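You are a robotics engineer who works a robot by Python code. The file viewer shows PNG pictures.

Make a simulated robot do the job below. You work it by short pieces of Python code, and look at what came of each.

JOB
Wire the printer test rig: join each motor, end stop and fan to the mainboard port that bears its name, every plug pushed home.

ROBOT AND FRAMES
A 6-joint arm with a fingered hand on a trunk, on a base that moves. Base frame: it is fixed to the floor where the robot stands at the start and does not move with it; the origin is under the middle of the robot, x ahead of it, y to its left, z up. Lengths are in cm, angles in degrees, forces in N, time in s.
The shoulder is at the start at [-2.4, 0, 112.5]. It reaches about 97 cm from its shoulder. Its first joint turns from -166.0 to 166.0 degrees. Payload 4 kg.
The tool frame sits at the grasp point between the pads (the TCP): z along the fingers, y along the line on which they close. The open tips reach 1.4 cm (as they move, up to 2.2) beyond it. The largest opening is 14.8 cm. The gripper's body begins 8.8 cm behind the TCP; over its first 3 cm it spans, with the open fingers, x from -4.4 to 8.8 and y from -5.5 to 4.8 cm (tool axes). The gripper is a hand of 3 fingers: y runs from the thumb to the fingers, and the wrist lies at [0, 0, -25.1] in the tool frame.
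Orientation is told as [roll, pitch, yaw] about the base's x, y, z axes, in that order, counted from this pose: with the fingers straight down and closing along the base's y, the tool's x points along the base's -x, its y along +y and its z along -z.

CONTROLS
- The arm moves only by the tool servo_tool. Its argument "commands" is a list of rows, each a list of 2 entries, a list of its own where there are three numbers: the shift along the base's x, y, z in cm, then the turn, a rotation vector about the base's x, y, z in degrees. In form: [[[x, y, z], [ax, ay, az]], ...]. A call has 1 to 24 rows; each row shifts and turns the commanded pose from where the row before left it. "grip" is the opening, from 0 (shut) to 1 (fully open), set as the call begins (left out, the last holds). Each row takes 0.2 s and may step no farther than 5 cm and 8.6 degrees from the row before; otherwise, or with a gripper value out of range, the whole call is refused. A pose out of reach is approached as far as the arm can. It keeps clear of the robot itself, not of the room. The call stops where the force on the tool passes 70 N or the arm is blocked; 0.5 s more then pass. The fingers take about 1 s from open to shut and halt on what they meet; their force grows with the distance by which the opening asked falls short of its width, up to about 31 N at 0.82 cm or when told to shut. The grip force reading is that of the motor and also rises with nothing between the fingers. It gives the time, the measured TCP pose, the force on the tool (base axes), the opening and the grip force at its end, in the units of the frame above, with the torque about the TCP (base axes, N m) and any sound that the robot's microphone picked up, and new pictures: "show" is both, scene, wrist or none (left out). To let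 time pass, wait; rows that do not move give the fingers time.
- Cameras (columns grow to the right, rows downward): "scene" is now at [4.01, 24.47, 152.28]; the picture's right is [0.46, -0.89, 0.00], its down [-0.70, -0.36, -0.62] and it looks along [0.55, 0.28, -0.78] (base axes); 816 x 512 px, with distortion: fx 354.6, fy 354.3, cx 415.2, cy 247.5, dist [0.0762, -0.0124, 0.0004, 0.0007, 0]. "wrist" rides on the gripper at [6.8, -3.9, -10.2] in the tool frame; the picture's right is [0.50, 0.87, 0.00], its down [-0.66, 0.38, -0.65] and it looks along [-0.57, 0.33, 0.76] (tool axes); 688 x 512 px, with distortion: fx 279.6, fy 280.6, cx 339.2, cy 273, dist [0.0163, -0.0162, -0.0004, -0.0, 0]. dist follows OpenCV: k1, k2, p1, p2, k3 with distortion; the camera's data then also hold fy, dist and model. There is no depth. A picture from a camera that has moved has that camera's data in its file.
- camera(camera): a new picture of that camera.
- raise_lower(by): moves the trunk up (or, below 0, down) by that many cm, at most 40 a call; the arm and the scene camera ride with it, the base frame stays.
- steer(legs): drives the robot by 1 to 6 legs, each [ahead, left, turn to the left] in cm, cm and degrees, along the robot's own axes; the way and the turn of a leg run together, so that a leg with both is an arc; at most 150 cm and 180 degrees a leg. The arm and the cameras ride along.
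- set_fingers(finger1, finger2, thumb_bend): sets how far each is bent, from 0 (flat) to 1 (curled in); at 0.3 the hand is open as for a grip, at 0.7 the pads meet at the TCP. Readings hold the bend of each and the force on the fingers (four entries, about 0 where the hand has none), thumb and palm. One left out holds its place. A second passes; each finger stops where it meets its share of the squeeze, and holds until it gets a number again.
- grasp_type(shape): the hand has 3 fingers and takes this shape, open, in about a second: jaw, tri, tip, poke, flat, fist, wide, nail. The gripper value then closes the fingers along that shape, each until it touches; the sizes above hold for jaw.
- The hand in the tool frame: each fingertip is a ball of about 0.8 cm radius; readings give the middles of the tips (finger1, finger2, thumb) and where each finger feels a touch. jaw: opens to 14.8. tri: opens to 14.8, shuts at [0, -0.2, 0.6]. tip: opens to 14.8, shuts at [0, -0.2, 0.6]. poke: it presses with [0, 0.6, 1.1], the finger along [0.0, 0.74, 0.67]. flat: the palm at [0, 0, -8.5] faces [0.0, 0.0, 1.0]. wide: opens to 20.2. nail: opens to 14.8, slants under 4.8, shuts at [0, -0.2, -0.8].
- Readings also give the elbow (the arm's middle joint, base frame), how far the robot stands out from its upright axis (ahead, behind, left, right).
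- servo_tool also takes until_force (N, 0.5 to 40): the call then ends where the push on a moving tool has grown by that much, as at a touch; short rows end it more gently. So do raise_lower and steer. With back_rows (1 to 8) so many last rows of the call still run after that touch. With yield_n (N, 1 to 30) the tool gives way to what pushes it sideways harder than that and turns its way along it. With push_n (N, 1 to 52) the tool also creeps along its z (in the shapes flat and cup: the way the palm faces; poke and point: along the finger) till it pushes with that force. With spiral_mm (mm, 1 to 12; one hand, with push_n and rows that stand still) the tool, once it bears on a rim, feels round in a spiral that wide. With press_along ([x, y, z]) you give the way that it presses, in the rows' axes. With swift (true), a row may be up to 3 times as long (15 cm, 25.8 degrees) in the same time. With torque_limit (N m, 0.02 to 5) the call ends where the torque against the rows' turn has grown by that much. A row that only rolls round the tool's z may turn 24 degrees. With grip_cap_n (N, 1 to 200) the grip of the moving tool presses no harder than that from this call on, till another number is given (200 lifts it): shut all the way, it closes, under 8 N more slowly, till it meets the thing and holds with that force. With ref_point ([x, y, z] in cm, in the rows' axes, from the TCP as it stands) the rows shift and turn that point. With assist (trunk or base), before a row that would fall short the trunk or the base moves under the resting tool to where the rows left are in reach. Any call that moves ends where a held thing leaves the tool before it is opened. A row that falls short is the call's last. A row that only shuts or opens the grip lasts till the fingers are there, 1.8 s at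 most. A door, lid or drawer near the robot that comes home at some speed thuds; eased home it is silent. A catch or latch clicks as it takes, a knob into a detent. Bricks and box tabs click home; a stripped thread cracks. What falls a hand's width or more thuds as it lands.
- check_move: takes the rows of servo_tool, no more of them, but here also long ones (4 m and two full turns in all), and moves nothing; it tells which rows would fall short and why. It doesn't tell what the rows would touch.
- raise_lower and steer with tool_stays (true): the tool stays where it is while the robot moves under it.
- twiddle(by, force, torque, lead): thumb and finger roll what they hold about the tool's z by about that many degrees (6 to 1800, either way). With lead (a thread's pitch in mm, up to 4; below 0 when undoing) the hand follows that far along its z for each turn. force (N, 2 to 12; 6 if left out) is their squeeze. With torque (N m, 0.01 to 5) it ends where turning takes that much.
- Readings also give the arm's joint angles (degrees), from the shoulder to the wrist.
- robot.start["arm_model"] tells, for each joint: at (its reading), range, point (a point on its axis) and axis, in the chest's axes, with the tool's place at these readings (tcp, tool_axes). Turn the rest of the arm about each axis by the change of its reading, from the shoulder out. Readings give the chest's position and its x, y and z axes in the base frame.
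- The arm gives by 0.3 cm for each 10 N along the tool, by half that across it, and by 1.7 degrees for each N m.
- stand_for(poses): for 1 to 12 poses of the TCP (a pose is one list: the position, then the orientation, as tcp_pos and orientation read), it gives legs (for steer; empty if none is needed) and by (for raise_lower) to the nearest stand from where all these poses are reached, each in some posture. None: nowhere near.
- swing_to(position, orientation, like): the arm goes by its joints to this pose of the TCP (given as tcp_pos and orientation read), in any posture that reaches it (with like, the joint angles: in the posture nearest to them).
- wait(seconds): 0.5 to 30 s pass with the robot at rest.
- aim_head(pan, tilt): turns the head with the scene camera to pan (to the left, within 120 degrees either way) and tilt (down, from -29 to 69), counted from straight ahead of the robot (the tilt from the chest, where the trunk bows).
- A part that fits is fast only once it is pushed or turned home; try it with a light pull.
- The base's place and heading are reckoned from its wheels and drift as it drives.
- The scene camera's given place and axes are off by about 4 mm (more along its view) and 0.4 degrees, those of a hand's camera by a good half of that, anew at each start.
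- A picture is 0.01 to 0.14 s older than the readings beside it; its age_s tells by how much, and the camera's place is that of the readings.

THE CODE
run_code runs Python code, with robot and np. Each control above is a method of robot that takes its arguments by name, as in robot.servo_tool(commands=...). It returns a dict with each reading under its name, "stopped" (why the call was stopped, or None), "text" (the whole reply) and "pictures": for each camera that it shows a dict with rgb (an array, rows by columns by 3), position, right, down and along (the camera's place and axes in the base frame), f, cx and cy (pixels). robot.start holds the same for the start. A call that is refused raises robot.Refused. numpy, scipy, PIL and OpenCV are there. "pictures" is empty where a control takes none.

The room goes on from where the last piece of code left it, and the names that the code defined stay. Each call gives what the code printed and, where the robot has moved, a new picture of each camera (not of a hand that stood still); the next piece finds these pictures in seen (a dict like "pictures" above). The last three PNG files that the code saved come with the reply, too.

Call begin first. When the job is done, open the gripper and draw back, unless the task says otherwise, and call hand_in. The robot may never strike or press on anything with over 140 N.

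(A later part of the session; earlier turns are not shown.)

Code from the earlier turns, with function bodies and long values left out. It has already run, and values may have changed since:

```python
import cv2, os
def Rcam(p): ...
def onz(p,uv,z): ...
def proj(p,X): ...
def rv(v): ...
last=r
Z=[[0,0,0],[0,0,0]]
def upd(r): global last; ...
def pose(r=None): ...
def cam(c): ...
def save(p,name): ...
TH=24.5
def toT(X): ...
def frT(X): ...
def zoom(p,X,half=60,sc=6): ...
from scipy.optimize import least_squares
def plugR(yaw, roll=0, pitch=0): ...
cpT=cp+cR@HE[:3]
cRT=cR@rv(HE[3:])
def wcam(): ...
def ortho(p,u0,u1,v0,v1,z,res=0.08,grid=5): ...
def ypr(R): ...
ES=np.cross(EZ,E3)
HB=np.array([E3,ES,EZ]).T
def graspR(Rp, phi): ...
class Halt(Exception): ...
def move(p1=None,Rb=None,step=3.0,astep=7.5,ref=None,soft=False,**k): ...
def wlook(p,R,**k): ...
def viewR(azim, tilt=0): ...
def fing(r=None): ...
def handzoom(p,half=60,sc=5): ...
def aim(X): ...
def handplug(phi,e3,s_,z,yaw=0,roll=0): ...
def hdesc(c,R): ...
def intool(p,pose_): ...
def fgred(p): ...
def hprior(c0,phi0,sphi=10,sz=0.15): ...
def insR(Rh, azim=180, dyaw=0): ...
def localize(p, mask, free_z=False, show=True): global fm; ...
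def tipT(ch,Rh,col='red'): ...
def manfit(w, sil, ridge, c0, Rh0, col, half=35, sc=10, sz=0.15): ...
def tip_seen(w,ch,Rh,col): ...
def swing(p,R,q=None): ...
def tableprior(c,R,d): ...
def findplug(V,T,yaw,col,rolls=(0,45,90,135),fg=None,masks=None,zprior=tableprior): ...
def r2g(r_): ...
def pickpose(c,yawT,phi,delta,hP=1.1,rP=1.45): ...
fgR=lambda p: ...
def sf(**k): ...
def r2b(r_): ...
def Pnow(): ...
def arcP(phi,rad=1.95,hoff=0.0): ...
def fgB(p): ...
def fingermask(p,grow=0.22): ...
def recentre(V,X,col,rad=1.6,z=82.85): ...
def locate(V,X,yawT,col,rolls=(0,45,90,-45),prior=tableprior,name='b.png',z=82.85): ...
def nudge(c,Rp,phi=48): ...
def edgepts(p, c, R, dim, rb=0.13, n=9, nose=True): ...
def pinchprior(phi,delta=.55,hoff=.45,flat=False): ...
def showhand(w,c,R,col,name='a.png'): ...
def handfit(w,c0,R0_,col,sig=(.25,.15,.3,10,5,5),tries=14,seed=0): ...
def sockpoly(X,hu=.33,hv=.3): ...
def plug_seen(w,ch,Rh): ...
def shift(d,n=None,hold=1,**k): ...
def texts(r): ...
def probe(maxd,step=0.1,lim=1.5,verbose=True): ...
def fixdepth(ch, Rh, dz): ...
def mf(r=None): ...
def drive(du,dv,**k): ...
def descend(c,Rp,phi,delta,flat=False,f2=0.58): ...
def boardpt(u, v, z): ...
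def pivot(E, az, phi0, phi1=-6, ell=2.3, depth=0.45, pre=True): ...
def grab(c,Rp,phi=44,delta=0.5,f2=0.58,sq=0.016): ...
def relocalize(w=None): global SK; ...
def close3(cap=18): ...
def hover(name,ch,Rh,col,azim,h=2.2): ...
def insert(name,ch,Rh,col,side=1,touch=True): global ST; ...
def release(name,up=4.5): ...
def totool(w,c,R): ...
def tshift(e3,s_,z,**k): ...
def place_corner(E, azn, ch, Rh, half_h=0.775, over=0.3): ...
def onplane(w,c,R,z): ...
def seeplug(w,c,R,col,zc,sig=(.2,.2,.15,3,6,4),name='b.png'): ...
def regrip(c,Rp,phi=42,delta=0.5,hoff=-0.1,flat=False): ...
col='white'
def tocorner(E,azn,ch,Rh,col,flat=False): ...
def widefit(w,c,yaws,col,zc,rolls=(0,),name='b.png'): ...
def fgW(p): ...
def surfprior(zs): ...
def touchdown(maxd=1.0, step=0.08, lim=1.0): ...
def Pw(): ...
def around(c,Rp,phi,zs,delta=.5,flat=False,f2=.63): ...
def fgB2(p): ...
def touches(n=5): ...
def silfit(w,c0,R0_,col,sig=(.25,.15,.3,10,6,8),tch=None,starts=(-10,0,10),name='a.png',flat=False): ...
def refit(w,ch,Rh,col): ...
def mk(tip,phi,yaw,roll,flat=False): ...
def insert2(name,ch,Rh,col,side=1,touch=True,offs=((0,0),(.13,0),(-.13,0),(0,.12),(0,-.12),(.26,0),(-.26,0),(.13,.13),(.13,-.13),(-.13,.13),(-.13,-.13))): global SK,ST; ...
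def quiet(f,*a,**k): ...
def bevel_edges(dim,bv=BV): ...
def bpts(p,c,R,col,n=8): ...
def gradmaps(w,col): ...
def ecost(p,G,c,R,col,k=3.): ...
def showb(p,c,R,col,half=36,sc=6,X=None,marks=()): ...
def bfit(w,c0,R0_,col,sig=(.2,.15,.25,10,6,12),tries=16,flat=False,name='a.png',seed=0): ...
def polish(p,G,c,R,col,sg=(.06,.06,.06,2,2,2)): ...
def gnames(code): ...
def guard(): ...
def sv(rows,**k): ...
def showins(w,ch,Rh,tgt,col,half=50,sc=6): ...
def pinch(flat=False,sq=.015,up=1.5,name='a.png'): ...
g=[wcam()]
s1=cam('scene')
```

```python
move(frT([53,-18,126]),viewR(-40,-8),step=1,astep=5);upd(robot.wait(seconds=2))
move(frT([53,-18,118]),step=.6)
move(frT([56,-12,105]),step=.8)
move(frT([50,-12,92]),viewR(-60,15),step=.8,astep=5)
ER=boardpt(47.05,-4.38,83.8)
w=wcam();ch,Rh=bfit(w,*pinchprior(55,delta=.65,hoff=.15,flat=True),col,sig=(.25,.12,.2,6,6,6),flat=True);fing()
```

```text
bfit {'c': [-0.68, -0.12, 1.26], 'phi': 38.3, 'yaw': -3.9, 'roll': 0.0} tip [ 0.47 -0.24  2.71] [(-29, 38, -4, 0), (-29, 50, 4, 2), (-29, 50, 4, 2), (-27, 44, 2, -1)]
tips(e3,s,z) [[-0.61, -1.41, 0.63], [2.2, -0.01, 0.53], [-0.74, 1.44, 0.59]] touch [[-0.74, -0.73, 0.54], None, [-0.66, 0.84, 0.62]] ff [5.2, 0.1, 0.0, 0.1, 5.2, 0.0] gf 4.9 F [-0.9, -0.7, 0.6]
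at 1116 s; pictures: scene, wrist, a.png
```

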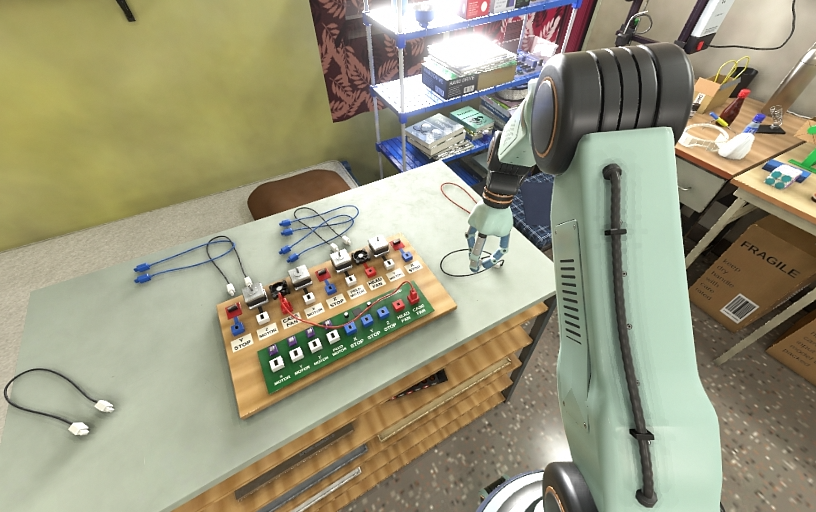

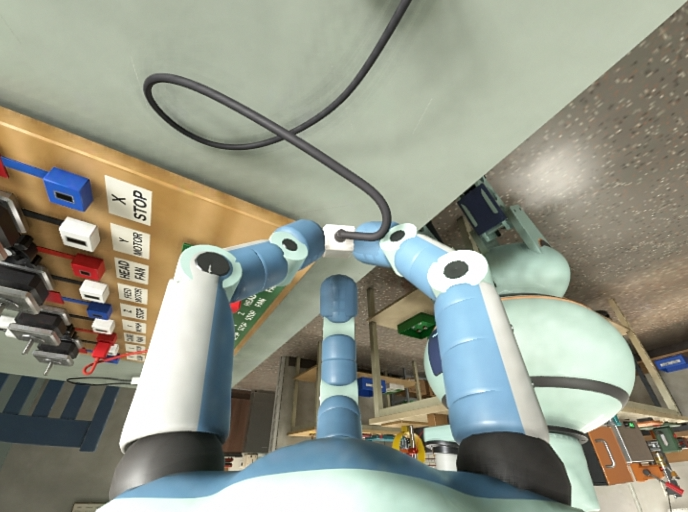

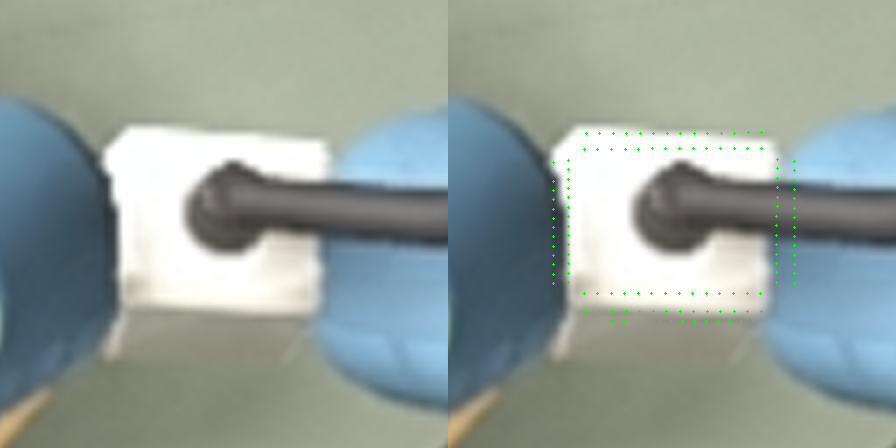

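```python
ch,Rh=pinchprior(53,delta=.75,hoff=.15,flat=False)
Rp=plugR(TH+45);R=Rp@Rh.T;move(frT([44,-7.5,88]),R,step=1,astep=5)
c,Rp=place_corner(ER,45,ch,Rh,half_h=.585,over=0.05);g=[wcam()];print(toT(Pw()-ER))
sf(finger1=.643,thumb_bend=.643);fing();g.append(wcam())
save(np.hstack([handzoom(q,45,6) for q in g]),'a.png')
```

```text
placed True [ 0.02 -0.14  0.1 ]
[0.19 0.05 0.94]
tips(e3,s,z) [[-0.97, -1.62, 0.62], [2.2, -0.01, 0.53], [-0.95, 1.63, 0.56]] touch [] ff [0.0, 0.0, 0.1, 0.0, 0.1, 0.0] gf 0.1 F [0.3, 0.1, 0.0]
at 1124 s; pictures: scene, wrist, a.png
```

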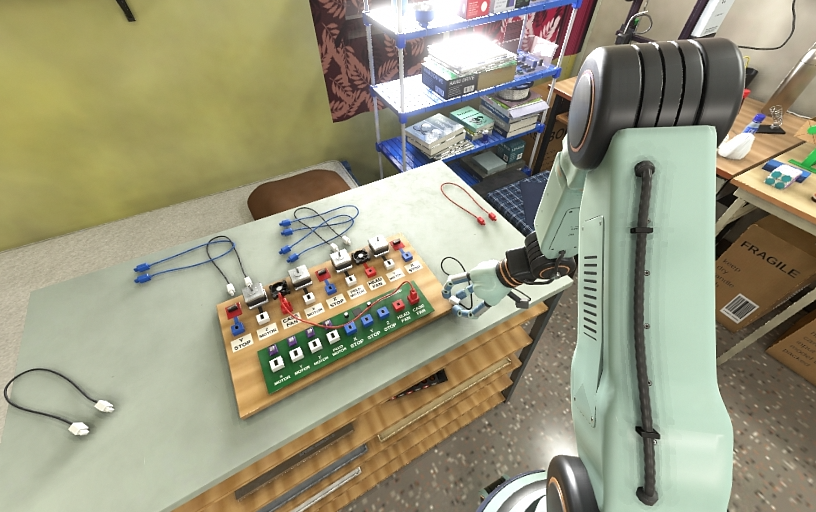

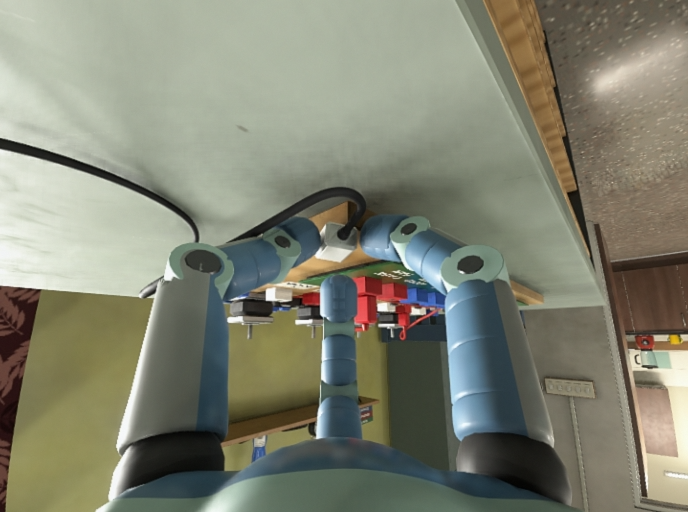

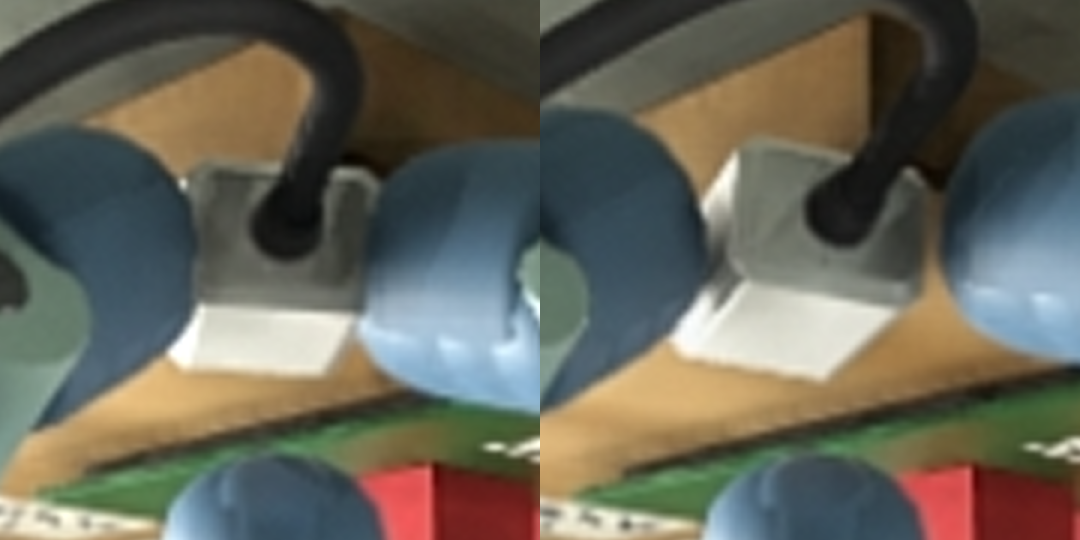

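```python
P=pose()[0]+pose()[1]@Pnow();R=graspR(plugR(TH+40),45);Rq=plugR(TH+40)
move(P+Rq[:,0]*.35+Rq[:,1]*.15+[0,0,-.38]-R@Pnow(),R,step=.15,astep=2,ref=Pnow());fing();print(toT(Pw()-ER))
save(handzoom(wcam(),45,6),'b.png')
```

```text
tips(e3,s,z) [[-0.87, -1.69, 0.54], [2.2, -0.01, 0.53], [-0.88, 1.68, 0.56]] touch [[-0.63, -1.71, 1.42], None, None] ff [5.8, 0.0, 0.0, 0.0, 0.0, 0.0] gf 2.6 F [-5.5, -3.1, 3.0]
[0.17 0.12 0.55]
at 1126 s; pictures: scene, wrist, b.png
```

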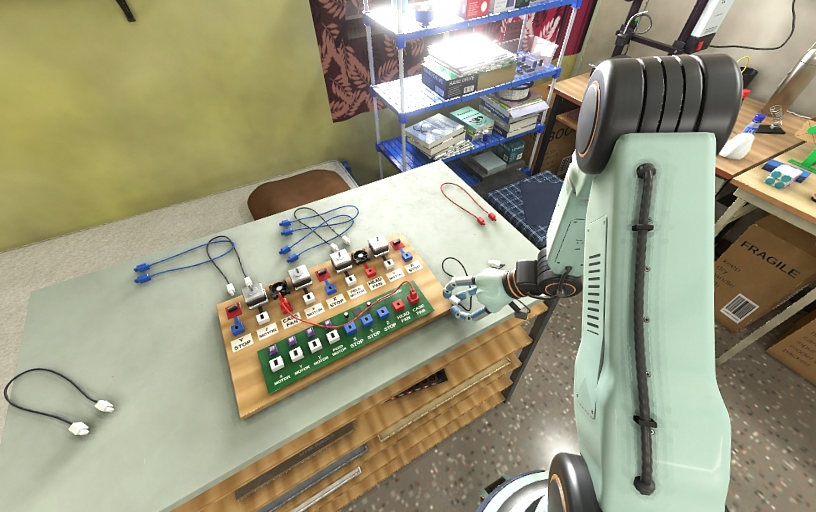

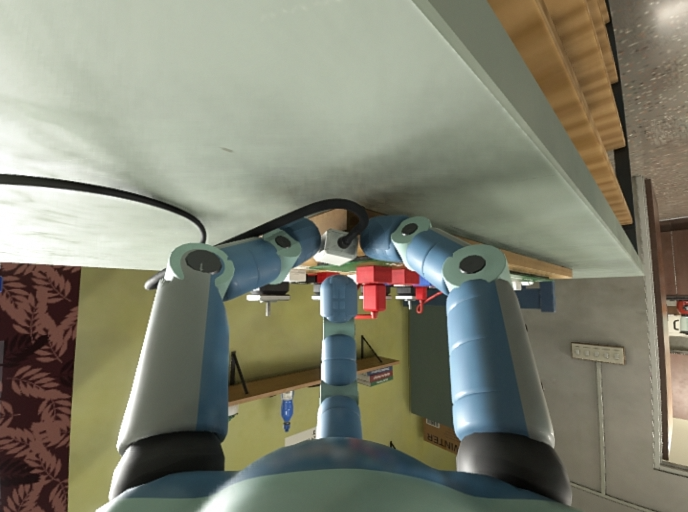

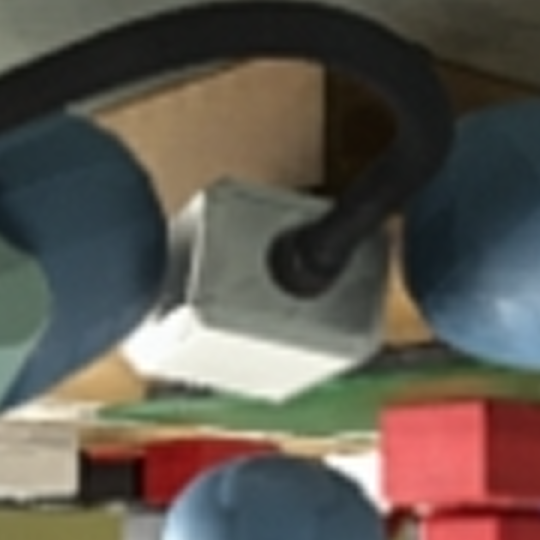

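```python
shift(frT([-.2,0,.2]),hold=3);fing()
pinch(flat=True,sq=.017,up=2.0)
```

```text
tips(e3,s,z) [[-0.95, -1.81, 0.35], [2.2, -0.01, 0.53], [-0.88, 1.68, 0.56]] touch [] ff [0.0, 0.0, 0.0, 0.1, 0.0, 0.1] gf 0.1 F [-0.6, -0.3, 0.4]
tips(e3,s,z) [[-0.8, -1.54, 0.69], [2.2, -0.01, 0.53], [-0.78, 1.28, 0.45]] touch [[-0.77, -1.29, 1.06], None, [-0.64, 0.73, 0.55]] ff [9.1, 0.0, 0.0, 0.1, 5.1, 0.0] gf 7.2 F [-2.9, -2.2, 1.1]
tips(e3,s,z) [[-0.35, -1.05, 0.34], [2.2, -0.01, 0.53], [-0.94, 1.65, 1.06]] touch [[-0.47, -0.38, 0.48], None, [-0.75, 1.14, 0.73]] ff [6.4, 0.0, 0.1, 0.0, 6.5, 0.0] gf 6.5 F [-0.5, 0.4, 0.0]
at 1131 s; pictures: scene, wrist, a.png
```

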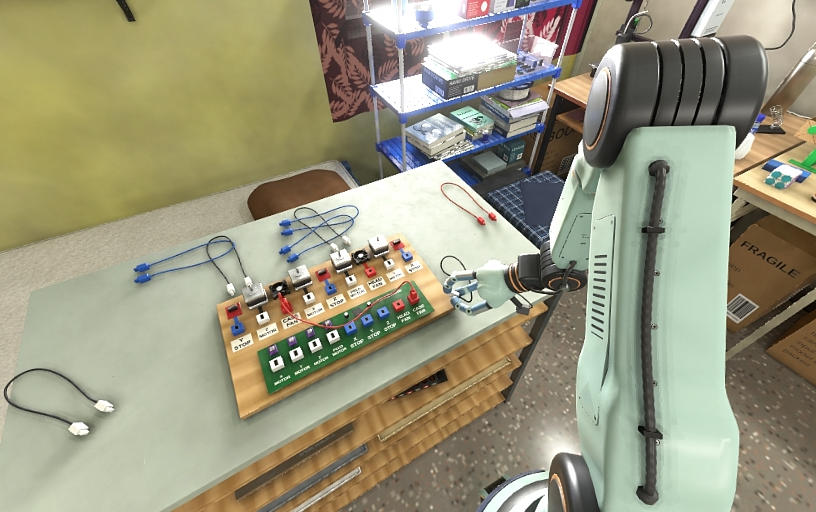

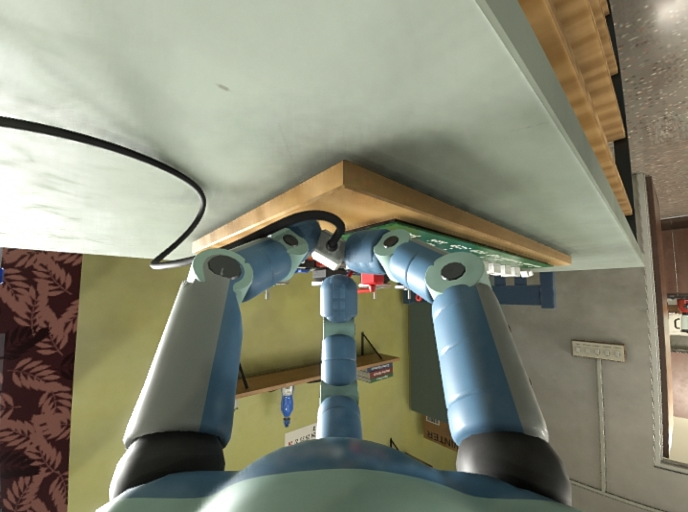

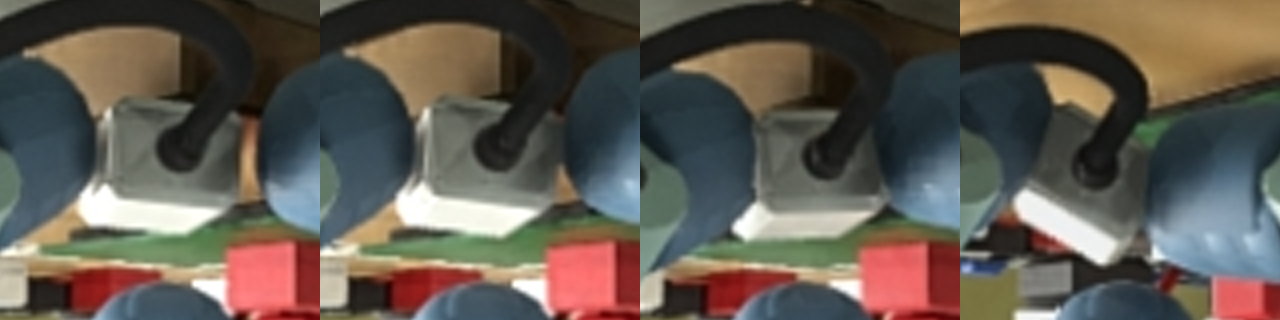

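```python
move(frT([47,-11,87.5]),graspR(plugR(TH+70),60),step=1,astep=4)
move(frT([48,-13,84.2]),step=.7,ref=Pnow());d,F=None,0
for i in range(14):
    r=sv([[[0,0,-.1],[0,0,0]],Z,Z,Z])
    if r['stopped'] or r['mean force'][2]>.8: break
print(i,toT(Pw()));sf(finger1=.64,thumb_bend=.64);sf(finger1=.61,thumb_bend=.61);shift([0,0,4],n=5);sf(finger1=.45,thumb_bend=.45,finger2=.45)
w=wlook(frT([52,-15,96]),viewR(0));save(ortho(w,40,68,-32,0,82.6,0.04,4),'a.png')
```

```text
0 [ 47.53 -13.52  83.22]
at 1144 s; pictures: scene, wrist, a.png
```

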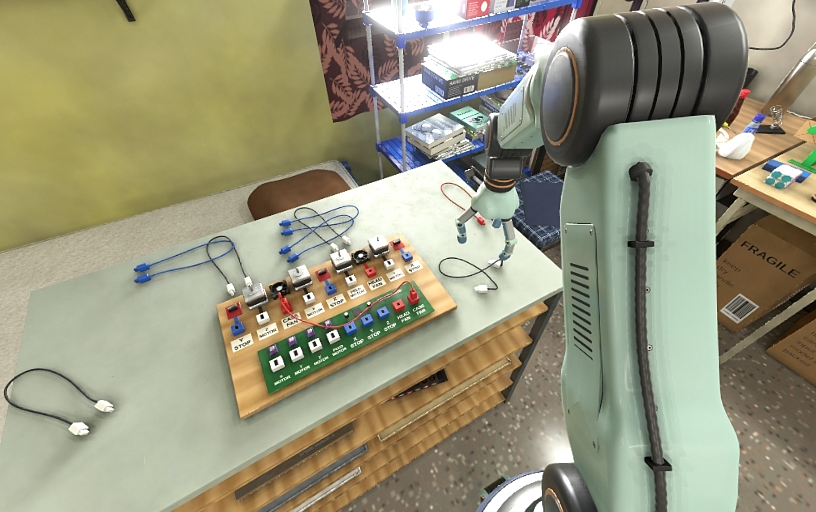

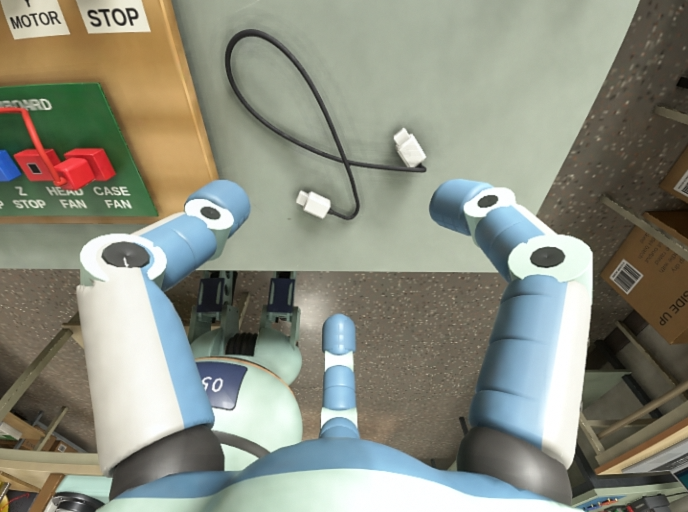

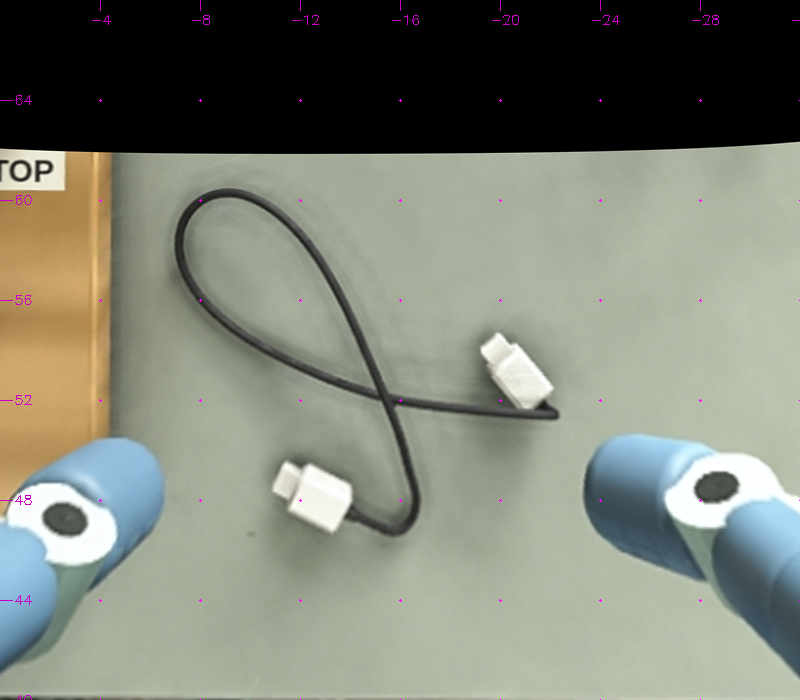

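```python
X=frT([48.1,-12.9,82.6]);sf(finger1=.5,thumb_bend=.5,finger2=.5)
V=[wlook(X+[0,0,6.5],viewR(45)),wlook(X+[0,0,6.5],viewR(-40))]
c,Rp=locate(V,X,62,'white',rolls=(90,),name=None)
w=around(c,Rp,45,82.0,delta=.25,flat=True);pinch(flat=True,sq=.015,up=3.0)
ch,Rh=pinchprior(45,delta=.45,hoff=.33)
R=plugR(TH+45)@Rh.T;ER=boardpt(47.0,-4.38,83.8)
move(ER+plugR(TH+45)[:,0]*.6+[0,0,1.8]-R@Pnow(),R,step=.7,astep=4);w=wcam()
def cornerpix(w,E):
    f=cv2.GaussianBlur(w['rgb'].astype(float),(0,0),.7);m=((f[...,0]-f[...,1])/(f.sum(2)+20)>.025);u=proj(w,[E[0],E[1],82])[0];xs=np.arange(int(u[0])-34,int(u[0])+35);top=[]
    for x in xs:
        k=np.nonzero(m[int(u[1])-25:int(u[1])+35,x])[0];top.append(k[0]+int(u[1])-25-.5 if len(k) else np.nan)
    top=np.array(top);ok=np.isfinite(top);f_=lambda p:(p[1]+np.where(xs<p[0],p[2]*(p[0]-xs),p[3]*(xs-p[0]))-top)[ok]
    s=least_squares(f_,[u[0],u[1],.5,.5],loss='cauchy',f_scale=.7).x;return s[:2],u
uv,u=cornerpix(w,ER);print(uv,u,toT(onz(w,uv,82.)),toT(ER))
im,(x0,y0,sc)=zoom(w,ER,60,5);cv2.circle(im,(int((uv[0]-x0+.5)*sc),int((uv[1]-y0+.5)*sc)),3,(0,255,0),-1);save(im,'b.png')
```

```text
plug [ 48.17 -12.75  82.59] ypr [63.81  3.96 89.26] [(89, 0.17)]
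touch 0.24 1.29 P [ 0.04 -0.07  0.97]
tips(e3,s,z) [[-0.97, -1.91, 0.6], [2.04, 0.05, 0.55], [-1.13, 1.85, 0.63]] touch [None, None, [-1.62, 1.76, 1.56]] ff [0.0, 0.1, 0.1, 0.0, 2.4, 0.0] gf 1.6 F [-1.0, -2.1, 2.6]
tips(e3,s,z) [[-0.64, -1.45, 0.66], [2.04, 0.05, 0.55], [-0.8, 1.38, 0.59]] touch [[-0.74, -0.76, 0.58], None, [-0.84, 0.81, 0.6]] ff [5.3, 0.0, 0.0, 0.1, 5.4, 0.0] gf 5.1 F [-0.7, 0.0, 0.0]
tips(e3,s,z) [[-0.73, -1.36, 0.73], [2.04, 0.05, 0.55], [-0.8, 1.38, 0.59]] touch [[-0.74, -0.75, 0.65], None, [-0.79, 0.78, 0.55]] ff [5.3, 0.0, 0.0, 0.1, 5.4, 0.0] gf 4.9 F [0.1, -0.3, 0.4]
[347.73 176.13] [339.24 168.18] [47.23 -3.46 82.  ] [46.92 -4.39 83.8 ]
at 1166 s; pictures: scene, wrist, a.png, b.png
```

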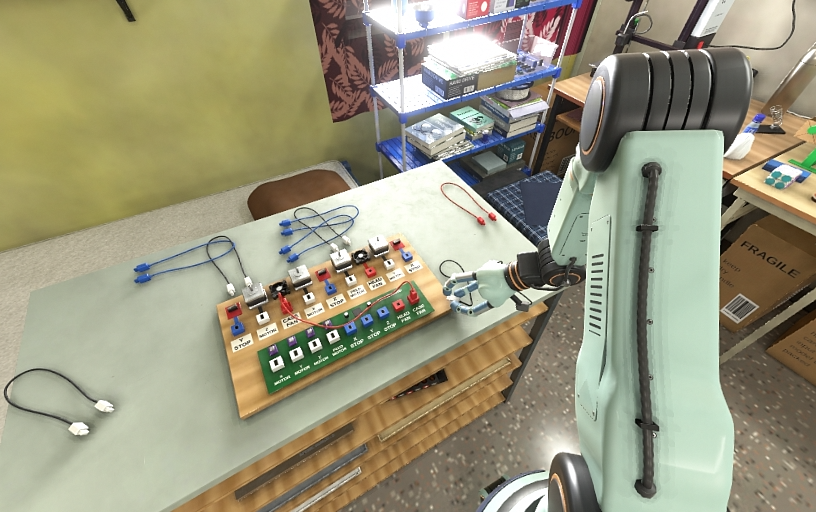

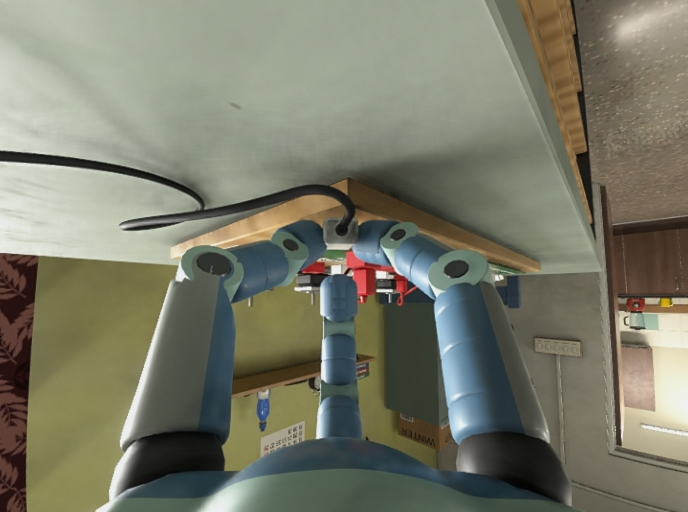

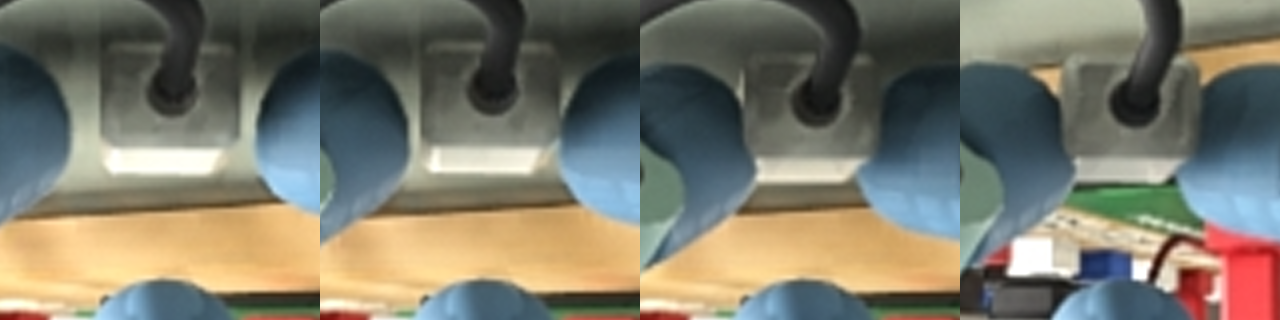

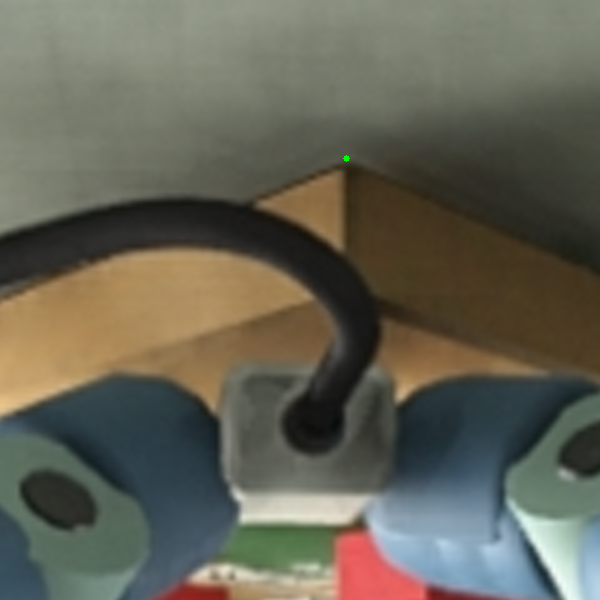

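```python
E=onz(w,uv,82.3);E[2]=83.8;print(toT(E));nn=plugR(TH+45)[:,0]
def Pof(w): return w['position']+Rcam(w)@cRT.T@(Pnow()-cpT)
shift(E+nn*.5+[0,0,1.35]-Pof(w),n=3,hold=2);g=[wcam()]
d,F=touchdown(.7,lim=.8) if False else probe(.7,step=.07,lim=.8,verbose=False);print(d,F,toT(Pw()-E));g.append(wcam())
sf(finger1=.653,thumb_bend=.652);fing();g.append(wcam())
for i in range(7):
    r=sv([[[0,0,-.08],[0,0,0]],Z,Z,Z]);print(mf(),r['finger forces'])
    if np.linalg.norm(mf())>5: break
print(toT(Pw()-E));fing();g.append(wcam());save(np.hstack([handzoom(q,40,4) for q in g]),'a.png')
```

```text
[46.76 -3.97 83.8 ]
0.28 [-0.19  0.07  1.39] [0.32 0.36 1.13]
tips(e3,s,z) [[-0.69, -1.62, 0.69], [2.04, 0.05, 0.55], [-0.83, 1.3, 0.61]] touch [[-0.66, -1.05, 0.51], None, [-0.77, 0.7, 0.75]] ff [1.9, 0.0, 0.0, 0.0, 2.0, 0.0] gf 2.0 F [-0.3, -0.4, -0.3]
[-0.13 -0.13  0.43] [2.4, 0.1, 0.1, 0.0, 2.5, 0.1]
[-0.06 -0.2   0.58] [2.4, 0.1, 0.1, 0.0, 2.5, 0.0]
[-0.11 -0.47  1.35] [2.4, 0.0, 0.0, 0.1, 2.8, 0.1]
[-0.41 -0.05  1.68] [3.1, 0.1, 0.0, 0.1, 2.3, 0.0]
[ 0.7  -0.05  2.56] [2.6, 0.0, 0.1, 0.0, 3.2, 0.0]
[ 0.02 -0.54  4.2 ] [3.9, 0.0, 0.0, 0.1, 3.9, 0.0]
[-0.45 -0.06  5.1 ] [14.3, 0.0, 0.1, 0.0, 3.9, 0.0]
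[0.5  0.2  0.96]
tips(e3,s,z) [[-0.72, -1.26, 0.68], [2.04, 0.05, 0.55], [-0.8, 1.5, 0.47]] touch [[-0.91, -0.9, 1.28], None, [-0.84, 0.92, 0.61]] ff [14.3, 0.0, 0.1, 0.0, 3.9, 0.0] gf 8.8 F [1.7, 1.4, 10.2]
at 1180 s; pictures: scene, wrist, a.png
```

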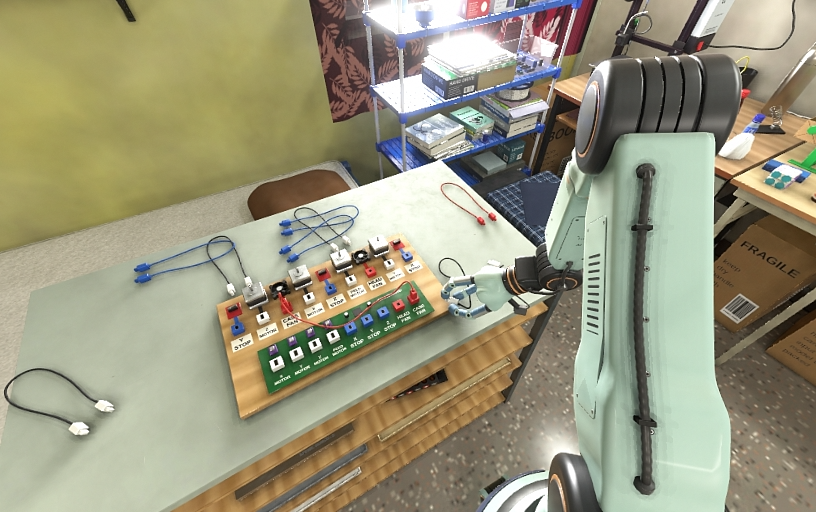

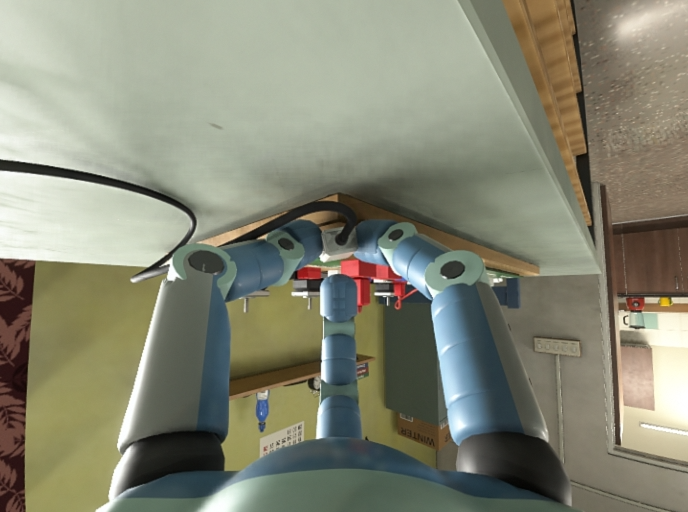

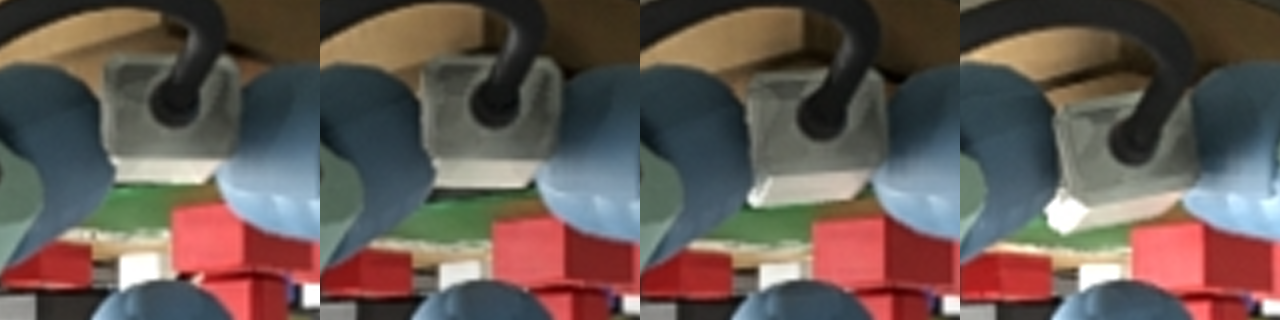

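```python
shift([0,0,.5],n=2,hold=2);fing();g=[wcam()]
sf(finger1=.666,thumb_bend=.664);fing();g.append(wcam())
shift([0,0,2],n=4,hold=2);fing();g.append(wcam());save(np.hstack([handzoom(q,40,5) for q in g]),'a.png')
```

```text
tips(e3,s,z) [[0.74, -1.08, 0.14], [2.04, 0.05, 0.55], [-0.9, 1.55, 0.76]] touch [] ff [0.0, 0.1, 0.1, 0.1, 0.1, 0.1] gf 0.1 F [-0.9, 0.4, -0.6]
tips(e3,s,z) [[-0.45, -1.29, 0.51], [2.04, 0.05, 0.55], [-0.77, 1.41, 0.57]] touch [] ff [0.3, 0.1, 0.0, 0.0, 0.2, 0.0] gf 0.5 F [0.4, -0.1, 0.2]
tips(e3,s,z) [[-0.8, -1.29, 0.66], [1.97, -0.01, 0.45], [-0.82, 1.38, 0.58]] touch [None, None, [-0.29, 1.12, 0.35]] ff [0.1, 0.1, 0.0, 0.0, 0.4, 0.0] gf 0.4 F [-0.4, 0.0, 0.0]
at 1184 s; pictures: scene, wrist, a.png
```

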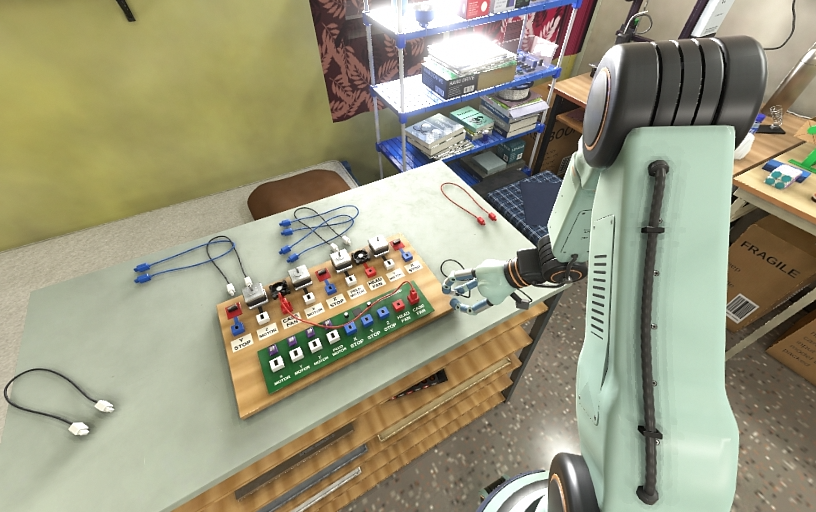

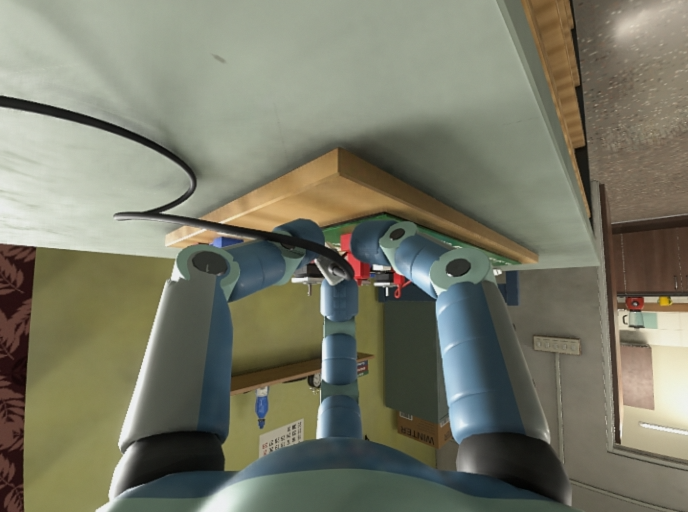

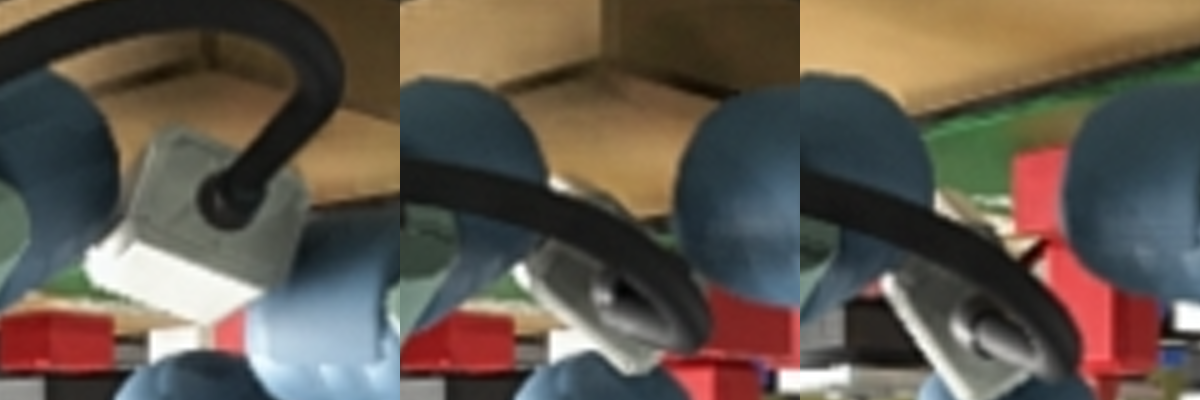

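```python
p,R=pose();move(frT([47,-11,86.3]),step=.5);move(frT([47,-12,84.6]),graspR(plugR(TH+50),55),step=.4,astep=2)
sf(finger1=.58,thumb_bend=.58,finger2=.58);sf(finger1=.5,thumb_bend=.5,finger2=.5);shift([0,0,4],n=5)
w=wlook(frT([52,-15,96]),viewR(0));save(ortho(w,40,68,-32,0,82.6,0.04,4),'a.png')
```

```text
at 1198 s; pictures: scene, wrist, a.png
```

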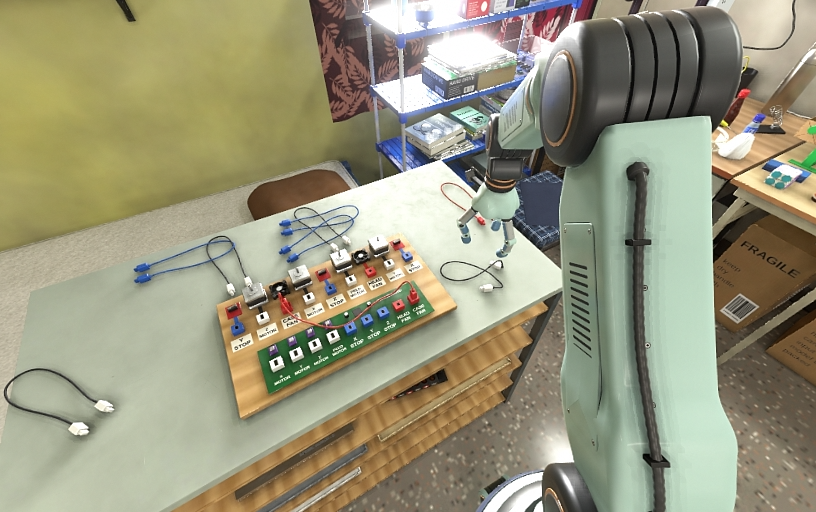

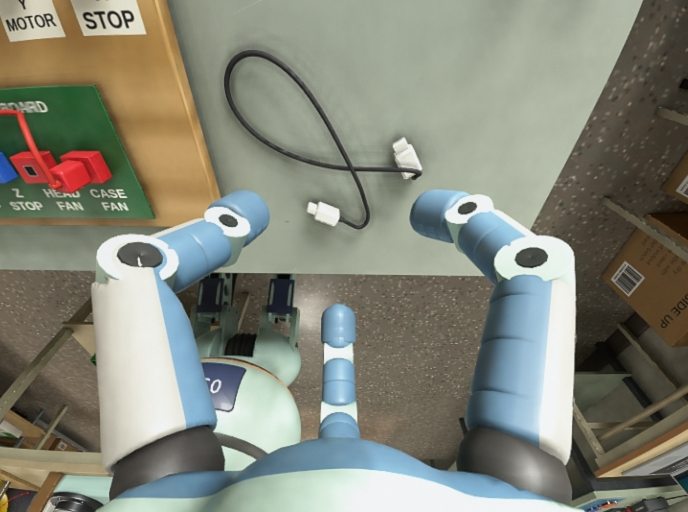

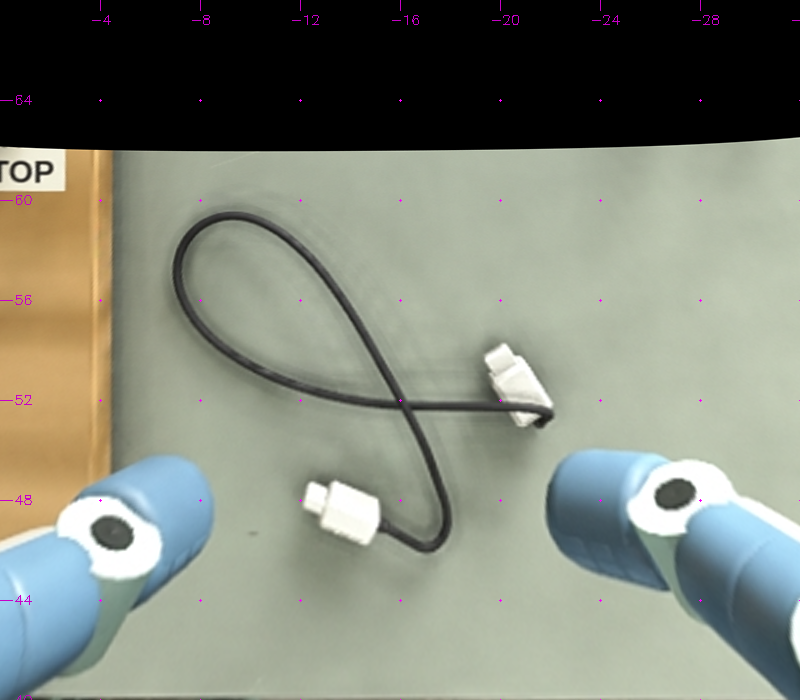

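```python
ims=[]
for sh in ('tip','nail','tri'):
    upd(robot.grasp_type(shape=sh));print(sh)
    for gv in (.3,.15,.08,0):
        sv([Z]*5,grip=gv,grip_cap_n=5);print(gv,last['gripper_width'],last['bend'],(np.array(last['fingertips'])@HB).round(2).tolist())
        if gv==.08: ims.append(handzoom(wcam(),110,2))
upd(robot.grasp_type(shape='jaw'));sv([Z]*3,grip=r2g(4),grip_cap_n=200);save(np.hstack(ims),'a.png')
```

```text
tip
0.3 4.46 [0.58, 0.58, 0.58] [[-1.52, -2.59, 0.61], [2.98, 0.01, 0.49], [-1.51, 2.56, 0.62]]
0.15 2.26 [0.64, 0.64, 0.64] [[-0.88, -1.6, 0.6], [1.86, 0.04, 0.64], [-0.98, 1.72, 0.62]]
0.08 1.26 [0.67, 0.67, 0.67] [[-0.68, -1.22, 0.46], [1.29, -0.07, 0.58], [-0.7, 1.14, 0.52]]
0 0.0 [0.7, 0.7, 0.7] [[-0.39, -0.74, 0.57], [0.72, -0.07, 0.72], [-0.32, 0.5, 0.63]]
nail
0.3 4.29 [0.62, 0.62, 0.51] [[-1.53, -2.64, -0.78], [3.1, 0.0, -0.81], [-1.51, 2.6, -0.8]]
0.15 2.14 [0.69, 0.69, 0.57] [[-0.98, -1.71, -0.8], [2.0, -0.01, -0.81], [-0.97, 1.67, -0.88]]
0.08 1.15 [0.72, 0.72, 0.6] [[-0.73, -1.25, -0.82], [1.33, 0.03, -0.83], [-0.67, 1.21, -0.75]]
0 0.01 [0.75, 0.74, 0.64] [[-0.26, -0.66, -0.8], [0.8, 0.03, -0.67], [-0.31, 0.62, -0.71]]
tri
0.3 4.45 [0.58, 0.58, 0.58] [[-1.52, -2.63, 0.62], [2.93, 0.01, 0.56], [-1.49, 2.62, 0.6]]
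0.15 2.25 [0.64, 0.64, 0.64] [[-1.03, -1.66, 0.58], [1.8, 0.1, 0.63], [-0.98, 1.64, 0.61]]
0.08 1.18 [0.67, 0.67, 0.67] [[-0.63, -1.25, 0.68], [1.41, -0.05, 0.65], [-0.69, 1.18, 0.56]]
0 0.0 [0.7, 0.7, 0.7] [[-0.35, -0.61, 0.74], [0.75, -0.02, 0.63], [-0.27, 0.54, 0.72]]
at 1229 s; pictures: scene, wrist, a.png
```

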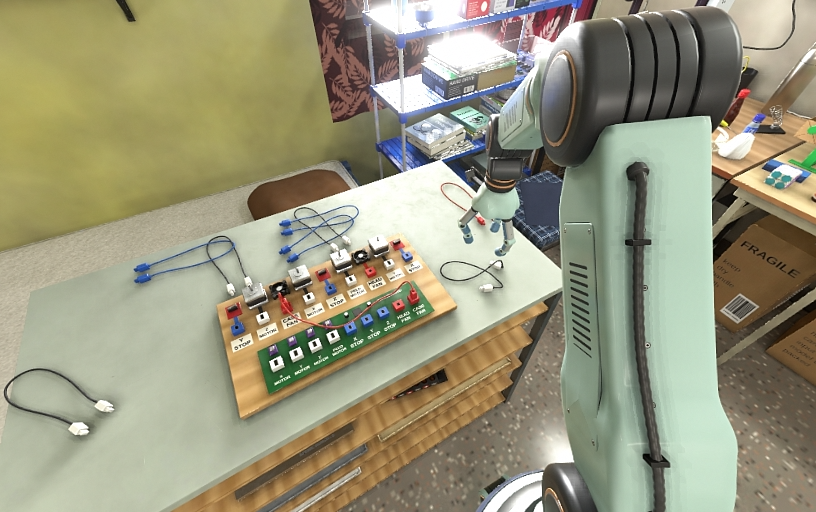

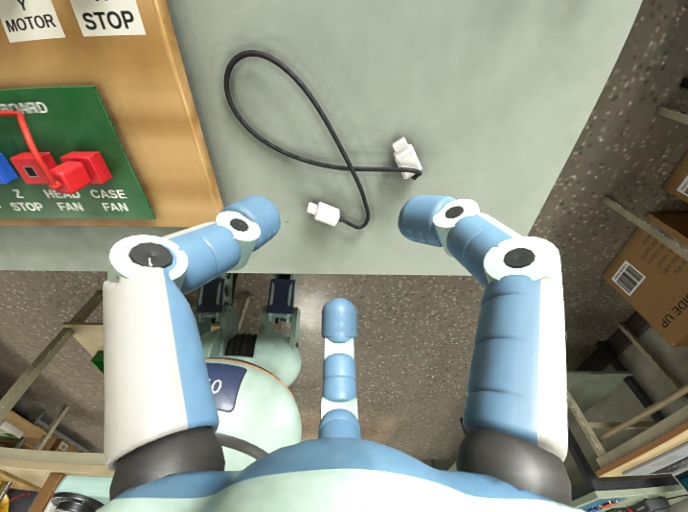

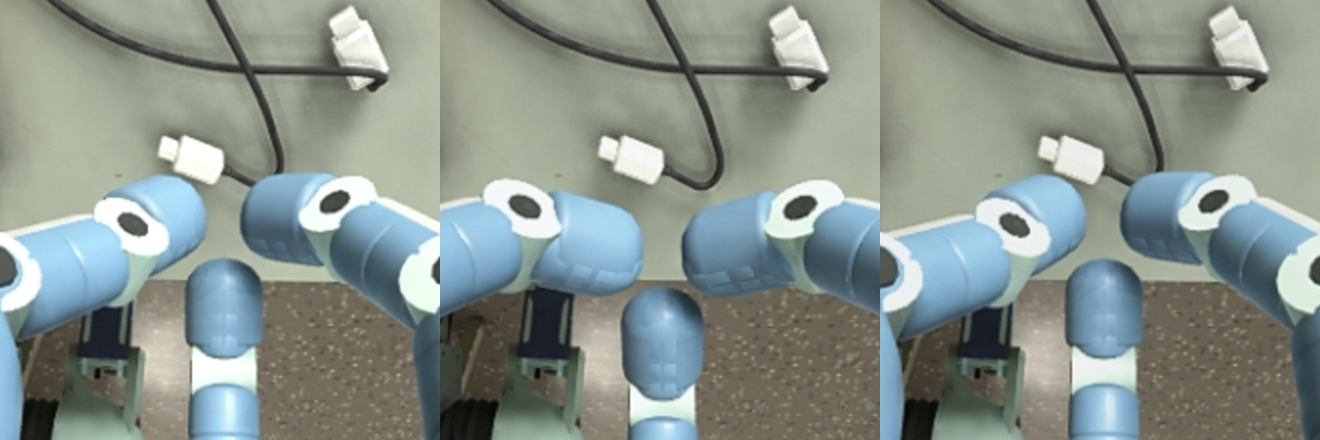

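```python
def around(c,Rp,phi,zs,delta=.4,flat=False,f2=.63,roll=2.):
    Rq=plugR(TH+ypr(Rp)[0],0);R=graspR(Rq,phi);P=c-delta*Rq[:,0];P[2]=zs+1.3
    R=rv(Rq[:,0]*roll*np.sign((R@ES)@Rq[:,1]))@R
    b=0.612 if flat else 0.625;sf(finger1=b,thumb_bend=b,finger2=f2);Pt=Pnow()
    move(P+[0,0,3.5]-R@Pt,R);move(P+[0,0,.2]-R@Pt,R,step=.7)
    b=0.634 if flat else 0.645;sf(finger1=b,thumb_bend=b)
    shift(P-Pw());d,F=touchdown(.8);print('touch',d,F,'P',toT(Pw()-P)+[0,0,1.3],last['finger forces'])
    if d: shift([0,0,max(F-.5,0)/17])
    return wcam()
def pinch(flat=False,sq=.016,up=1.5,name='a.png'):
    bc=0.649 if flat else 0.664;g=[wcam()]
    sf(finger1=bc+sq+.001,thumb_bend=bc+sq-.001);g.append(wcam())
    r=sv([[[0,0,.2],[0,0,0]]]*2+[[[0,0,(up-.4)/3],[0,0,0]]]*3+[Z]);fing();g.append(wcam())
    if name: save(np.hstack([handzoom(q,36,4) for q in g]),name)
    if r['stopped'] or min(r['finger forces'][0],r['finger forces'][4])<2: raise Halt('not held %s'%r['stopped'])
X=frT([47.4,-14.1,82.6]);sf(finger1=.5,thumb_bend=.5,finger2=.5)
V=[wlook(X+[0,0,6.5],viewR(45)),wlook(X+[0,0,6.5],viewR(-40))]
c,Rp=locate(V,X,65,'white',rolls=(90,45,-45),name='b.png')
w=around(c,Rp,44,82.0,delta=.4,flat=True,f2=.655);pinch(flat=True,sq=.016,up=3.0)
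```

```text
plug [ 47.66 -13.89  82.89] ypr [ 57.21 -18.82  48.48] [(48, 0.305), (-77, 0.312), (102, 0.314)]
touch 0.48 2.37 P [-0.02  0.03  0.9 ] [0.9, 0.0, 0.0, 0.1, 2.3, 0.1]
tips(e3,s,z) [[-0.78, -1.5, 0.57], [1.81, -0.02, 0.65], [-0.86, 1.45, 0.63]] touch [] ff [0.2, 0.0, 0.0, 0.0, 0.3, 0.0] gf 0.2 F [0.2, -0.3, -0.6]
Traceback (most recent call last):
  File "code156", line 19, in <module>
    w=around(c,Rp,44,82.0,delta=.4,flat=True,f2=.655);pinch(flat=True,sq=.016,up=3.0)
                                                      ~~~~~^^^^^^^^^^^^^^^^^^^^^^^^^^
  File "code156", line 15, in pinch
    if r['stopped'] or min(r['finger forces'][0],r['finger forces'][4])<2: raise Halt('not held %s'%r['stopped'])
                                                                           ^^^^^^^^^^^^^^^^^^^^^^^^^^^^^^^^^^^^^^
Halt: not held None
at 1250 s; pictures: scene, wrist, b.png, a.png
```

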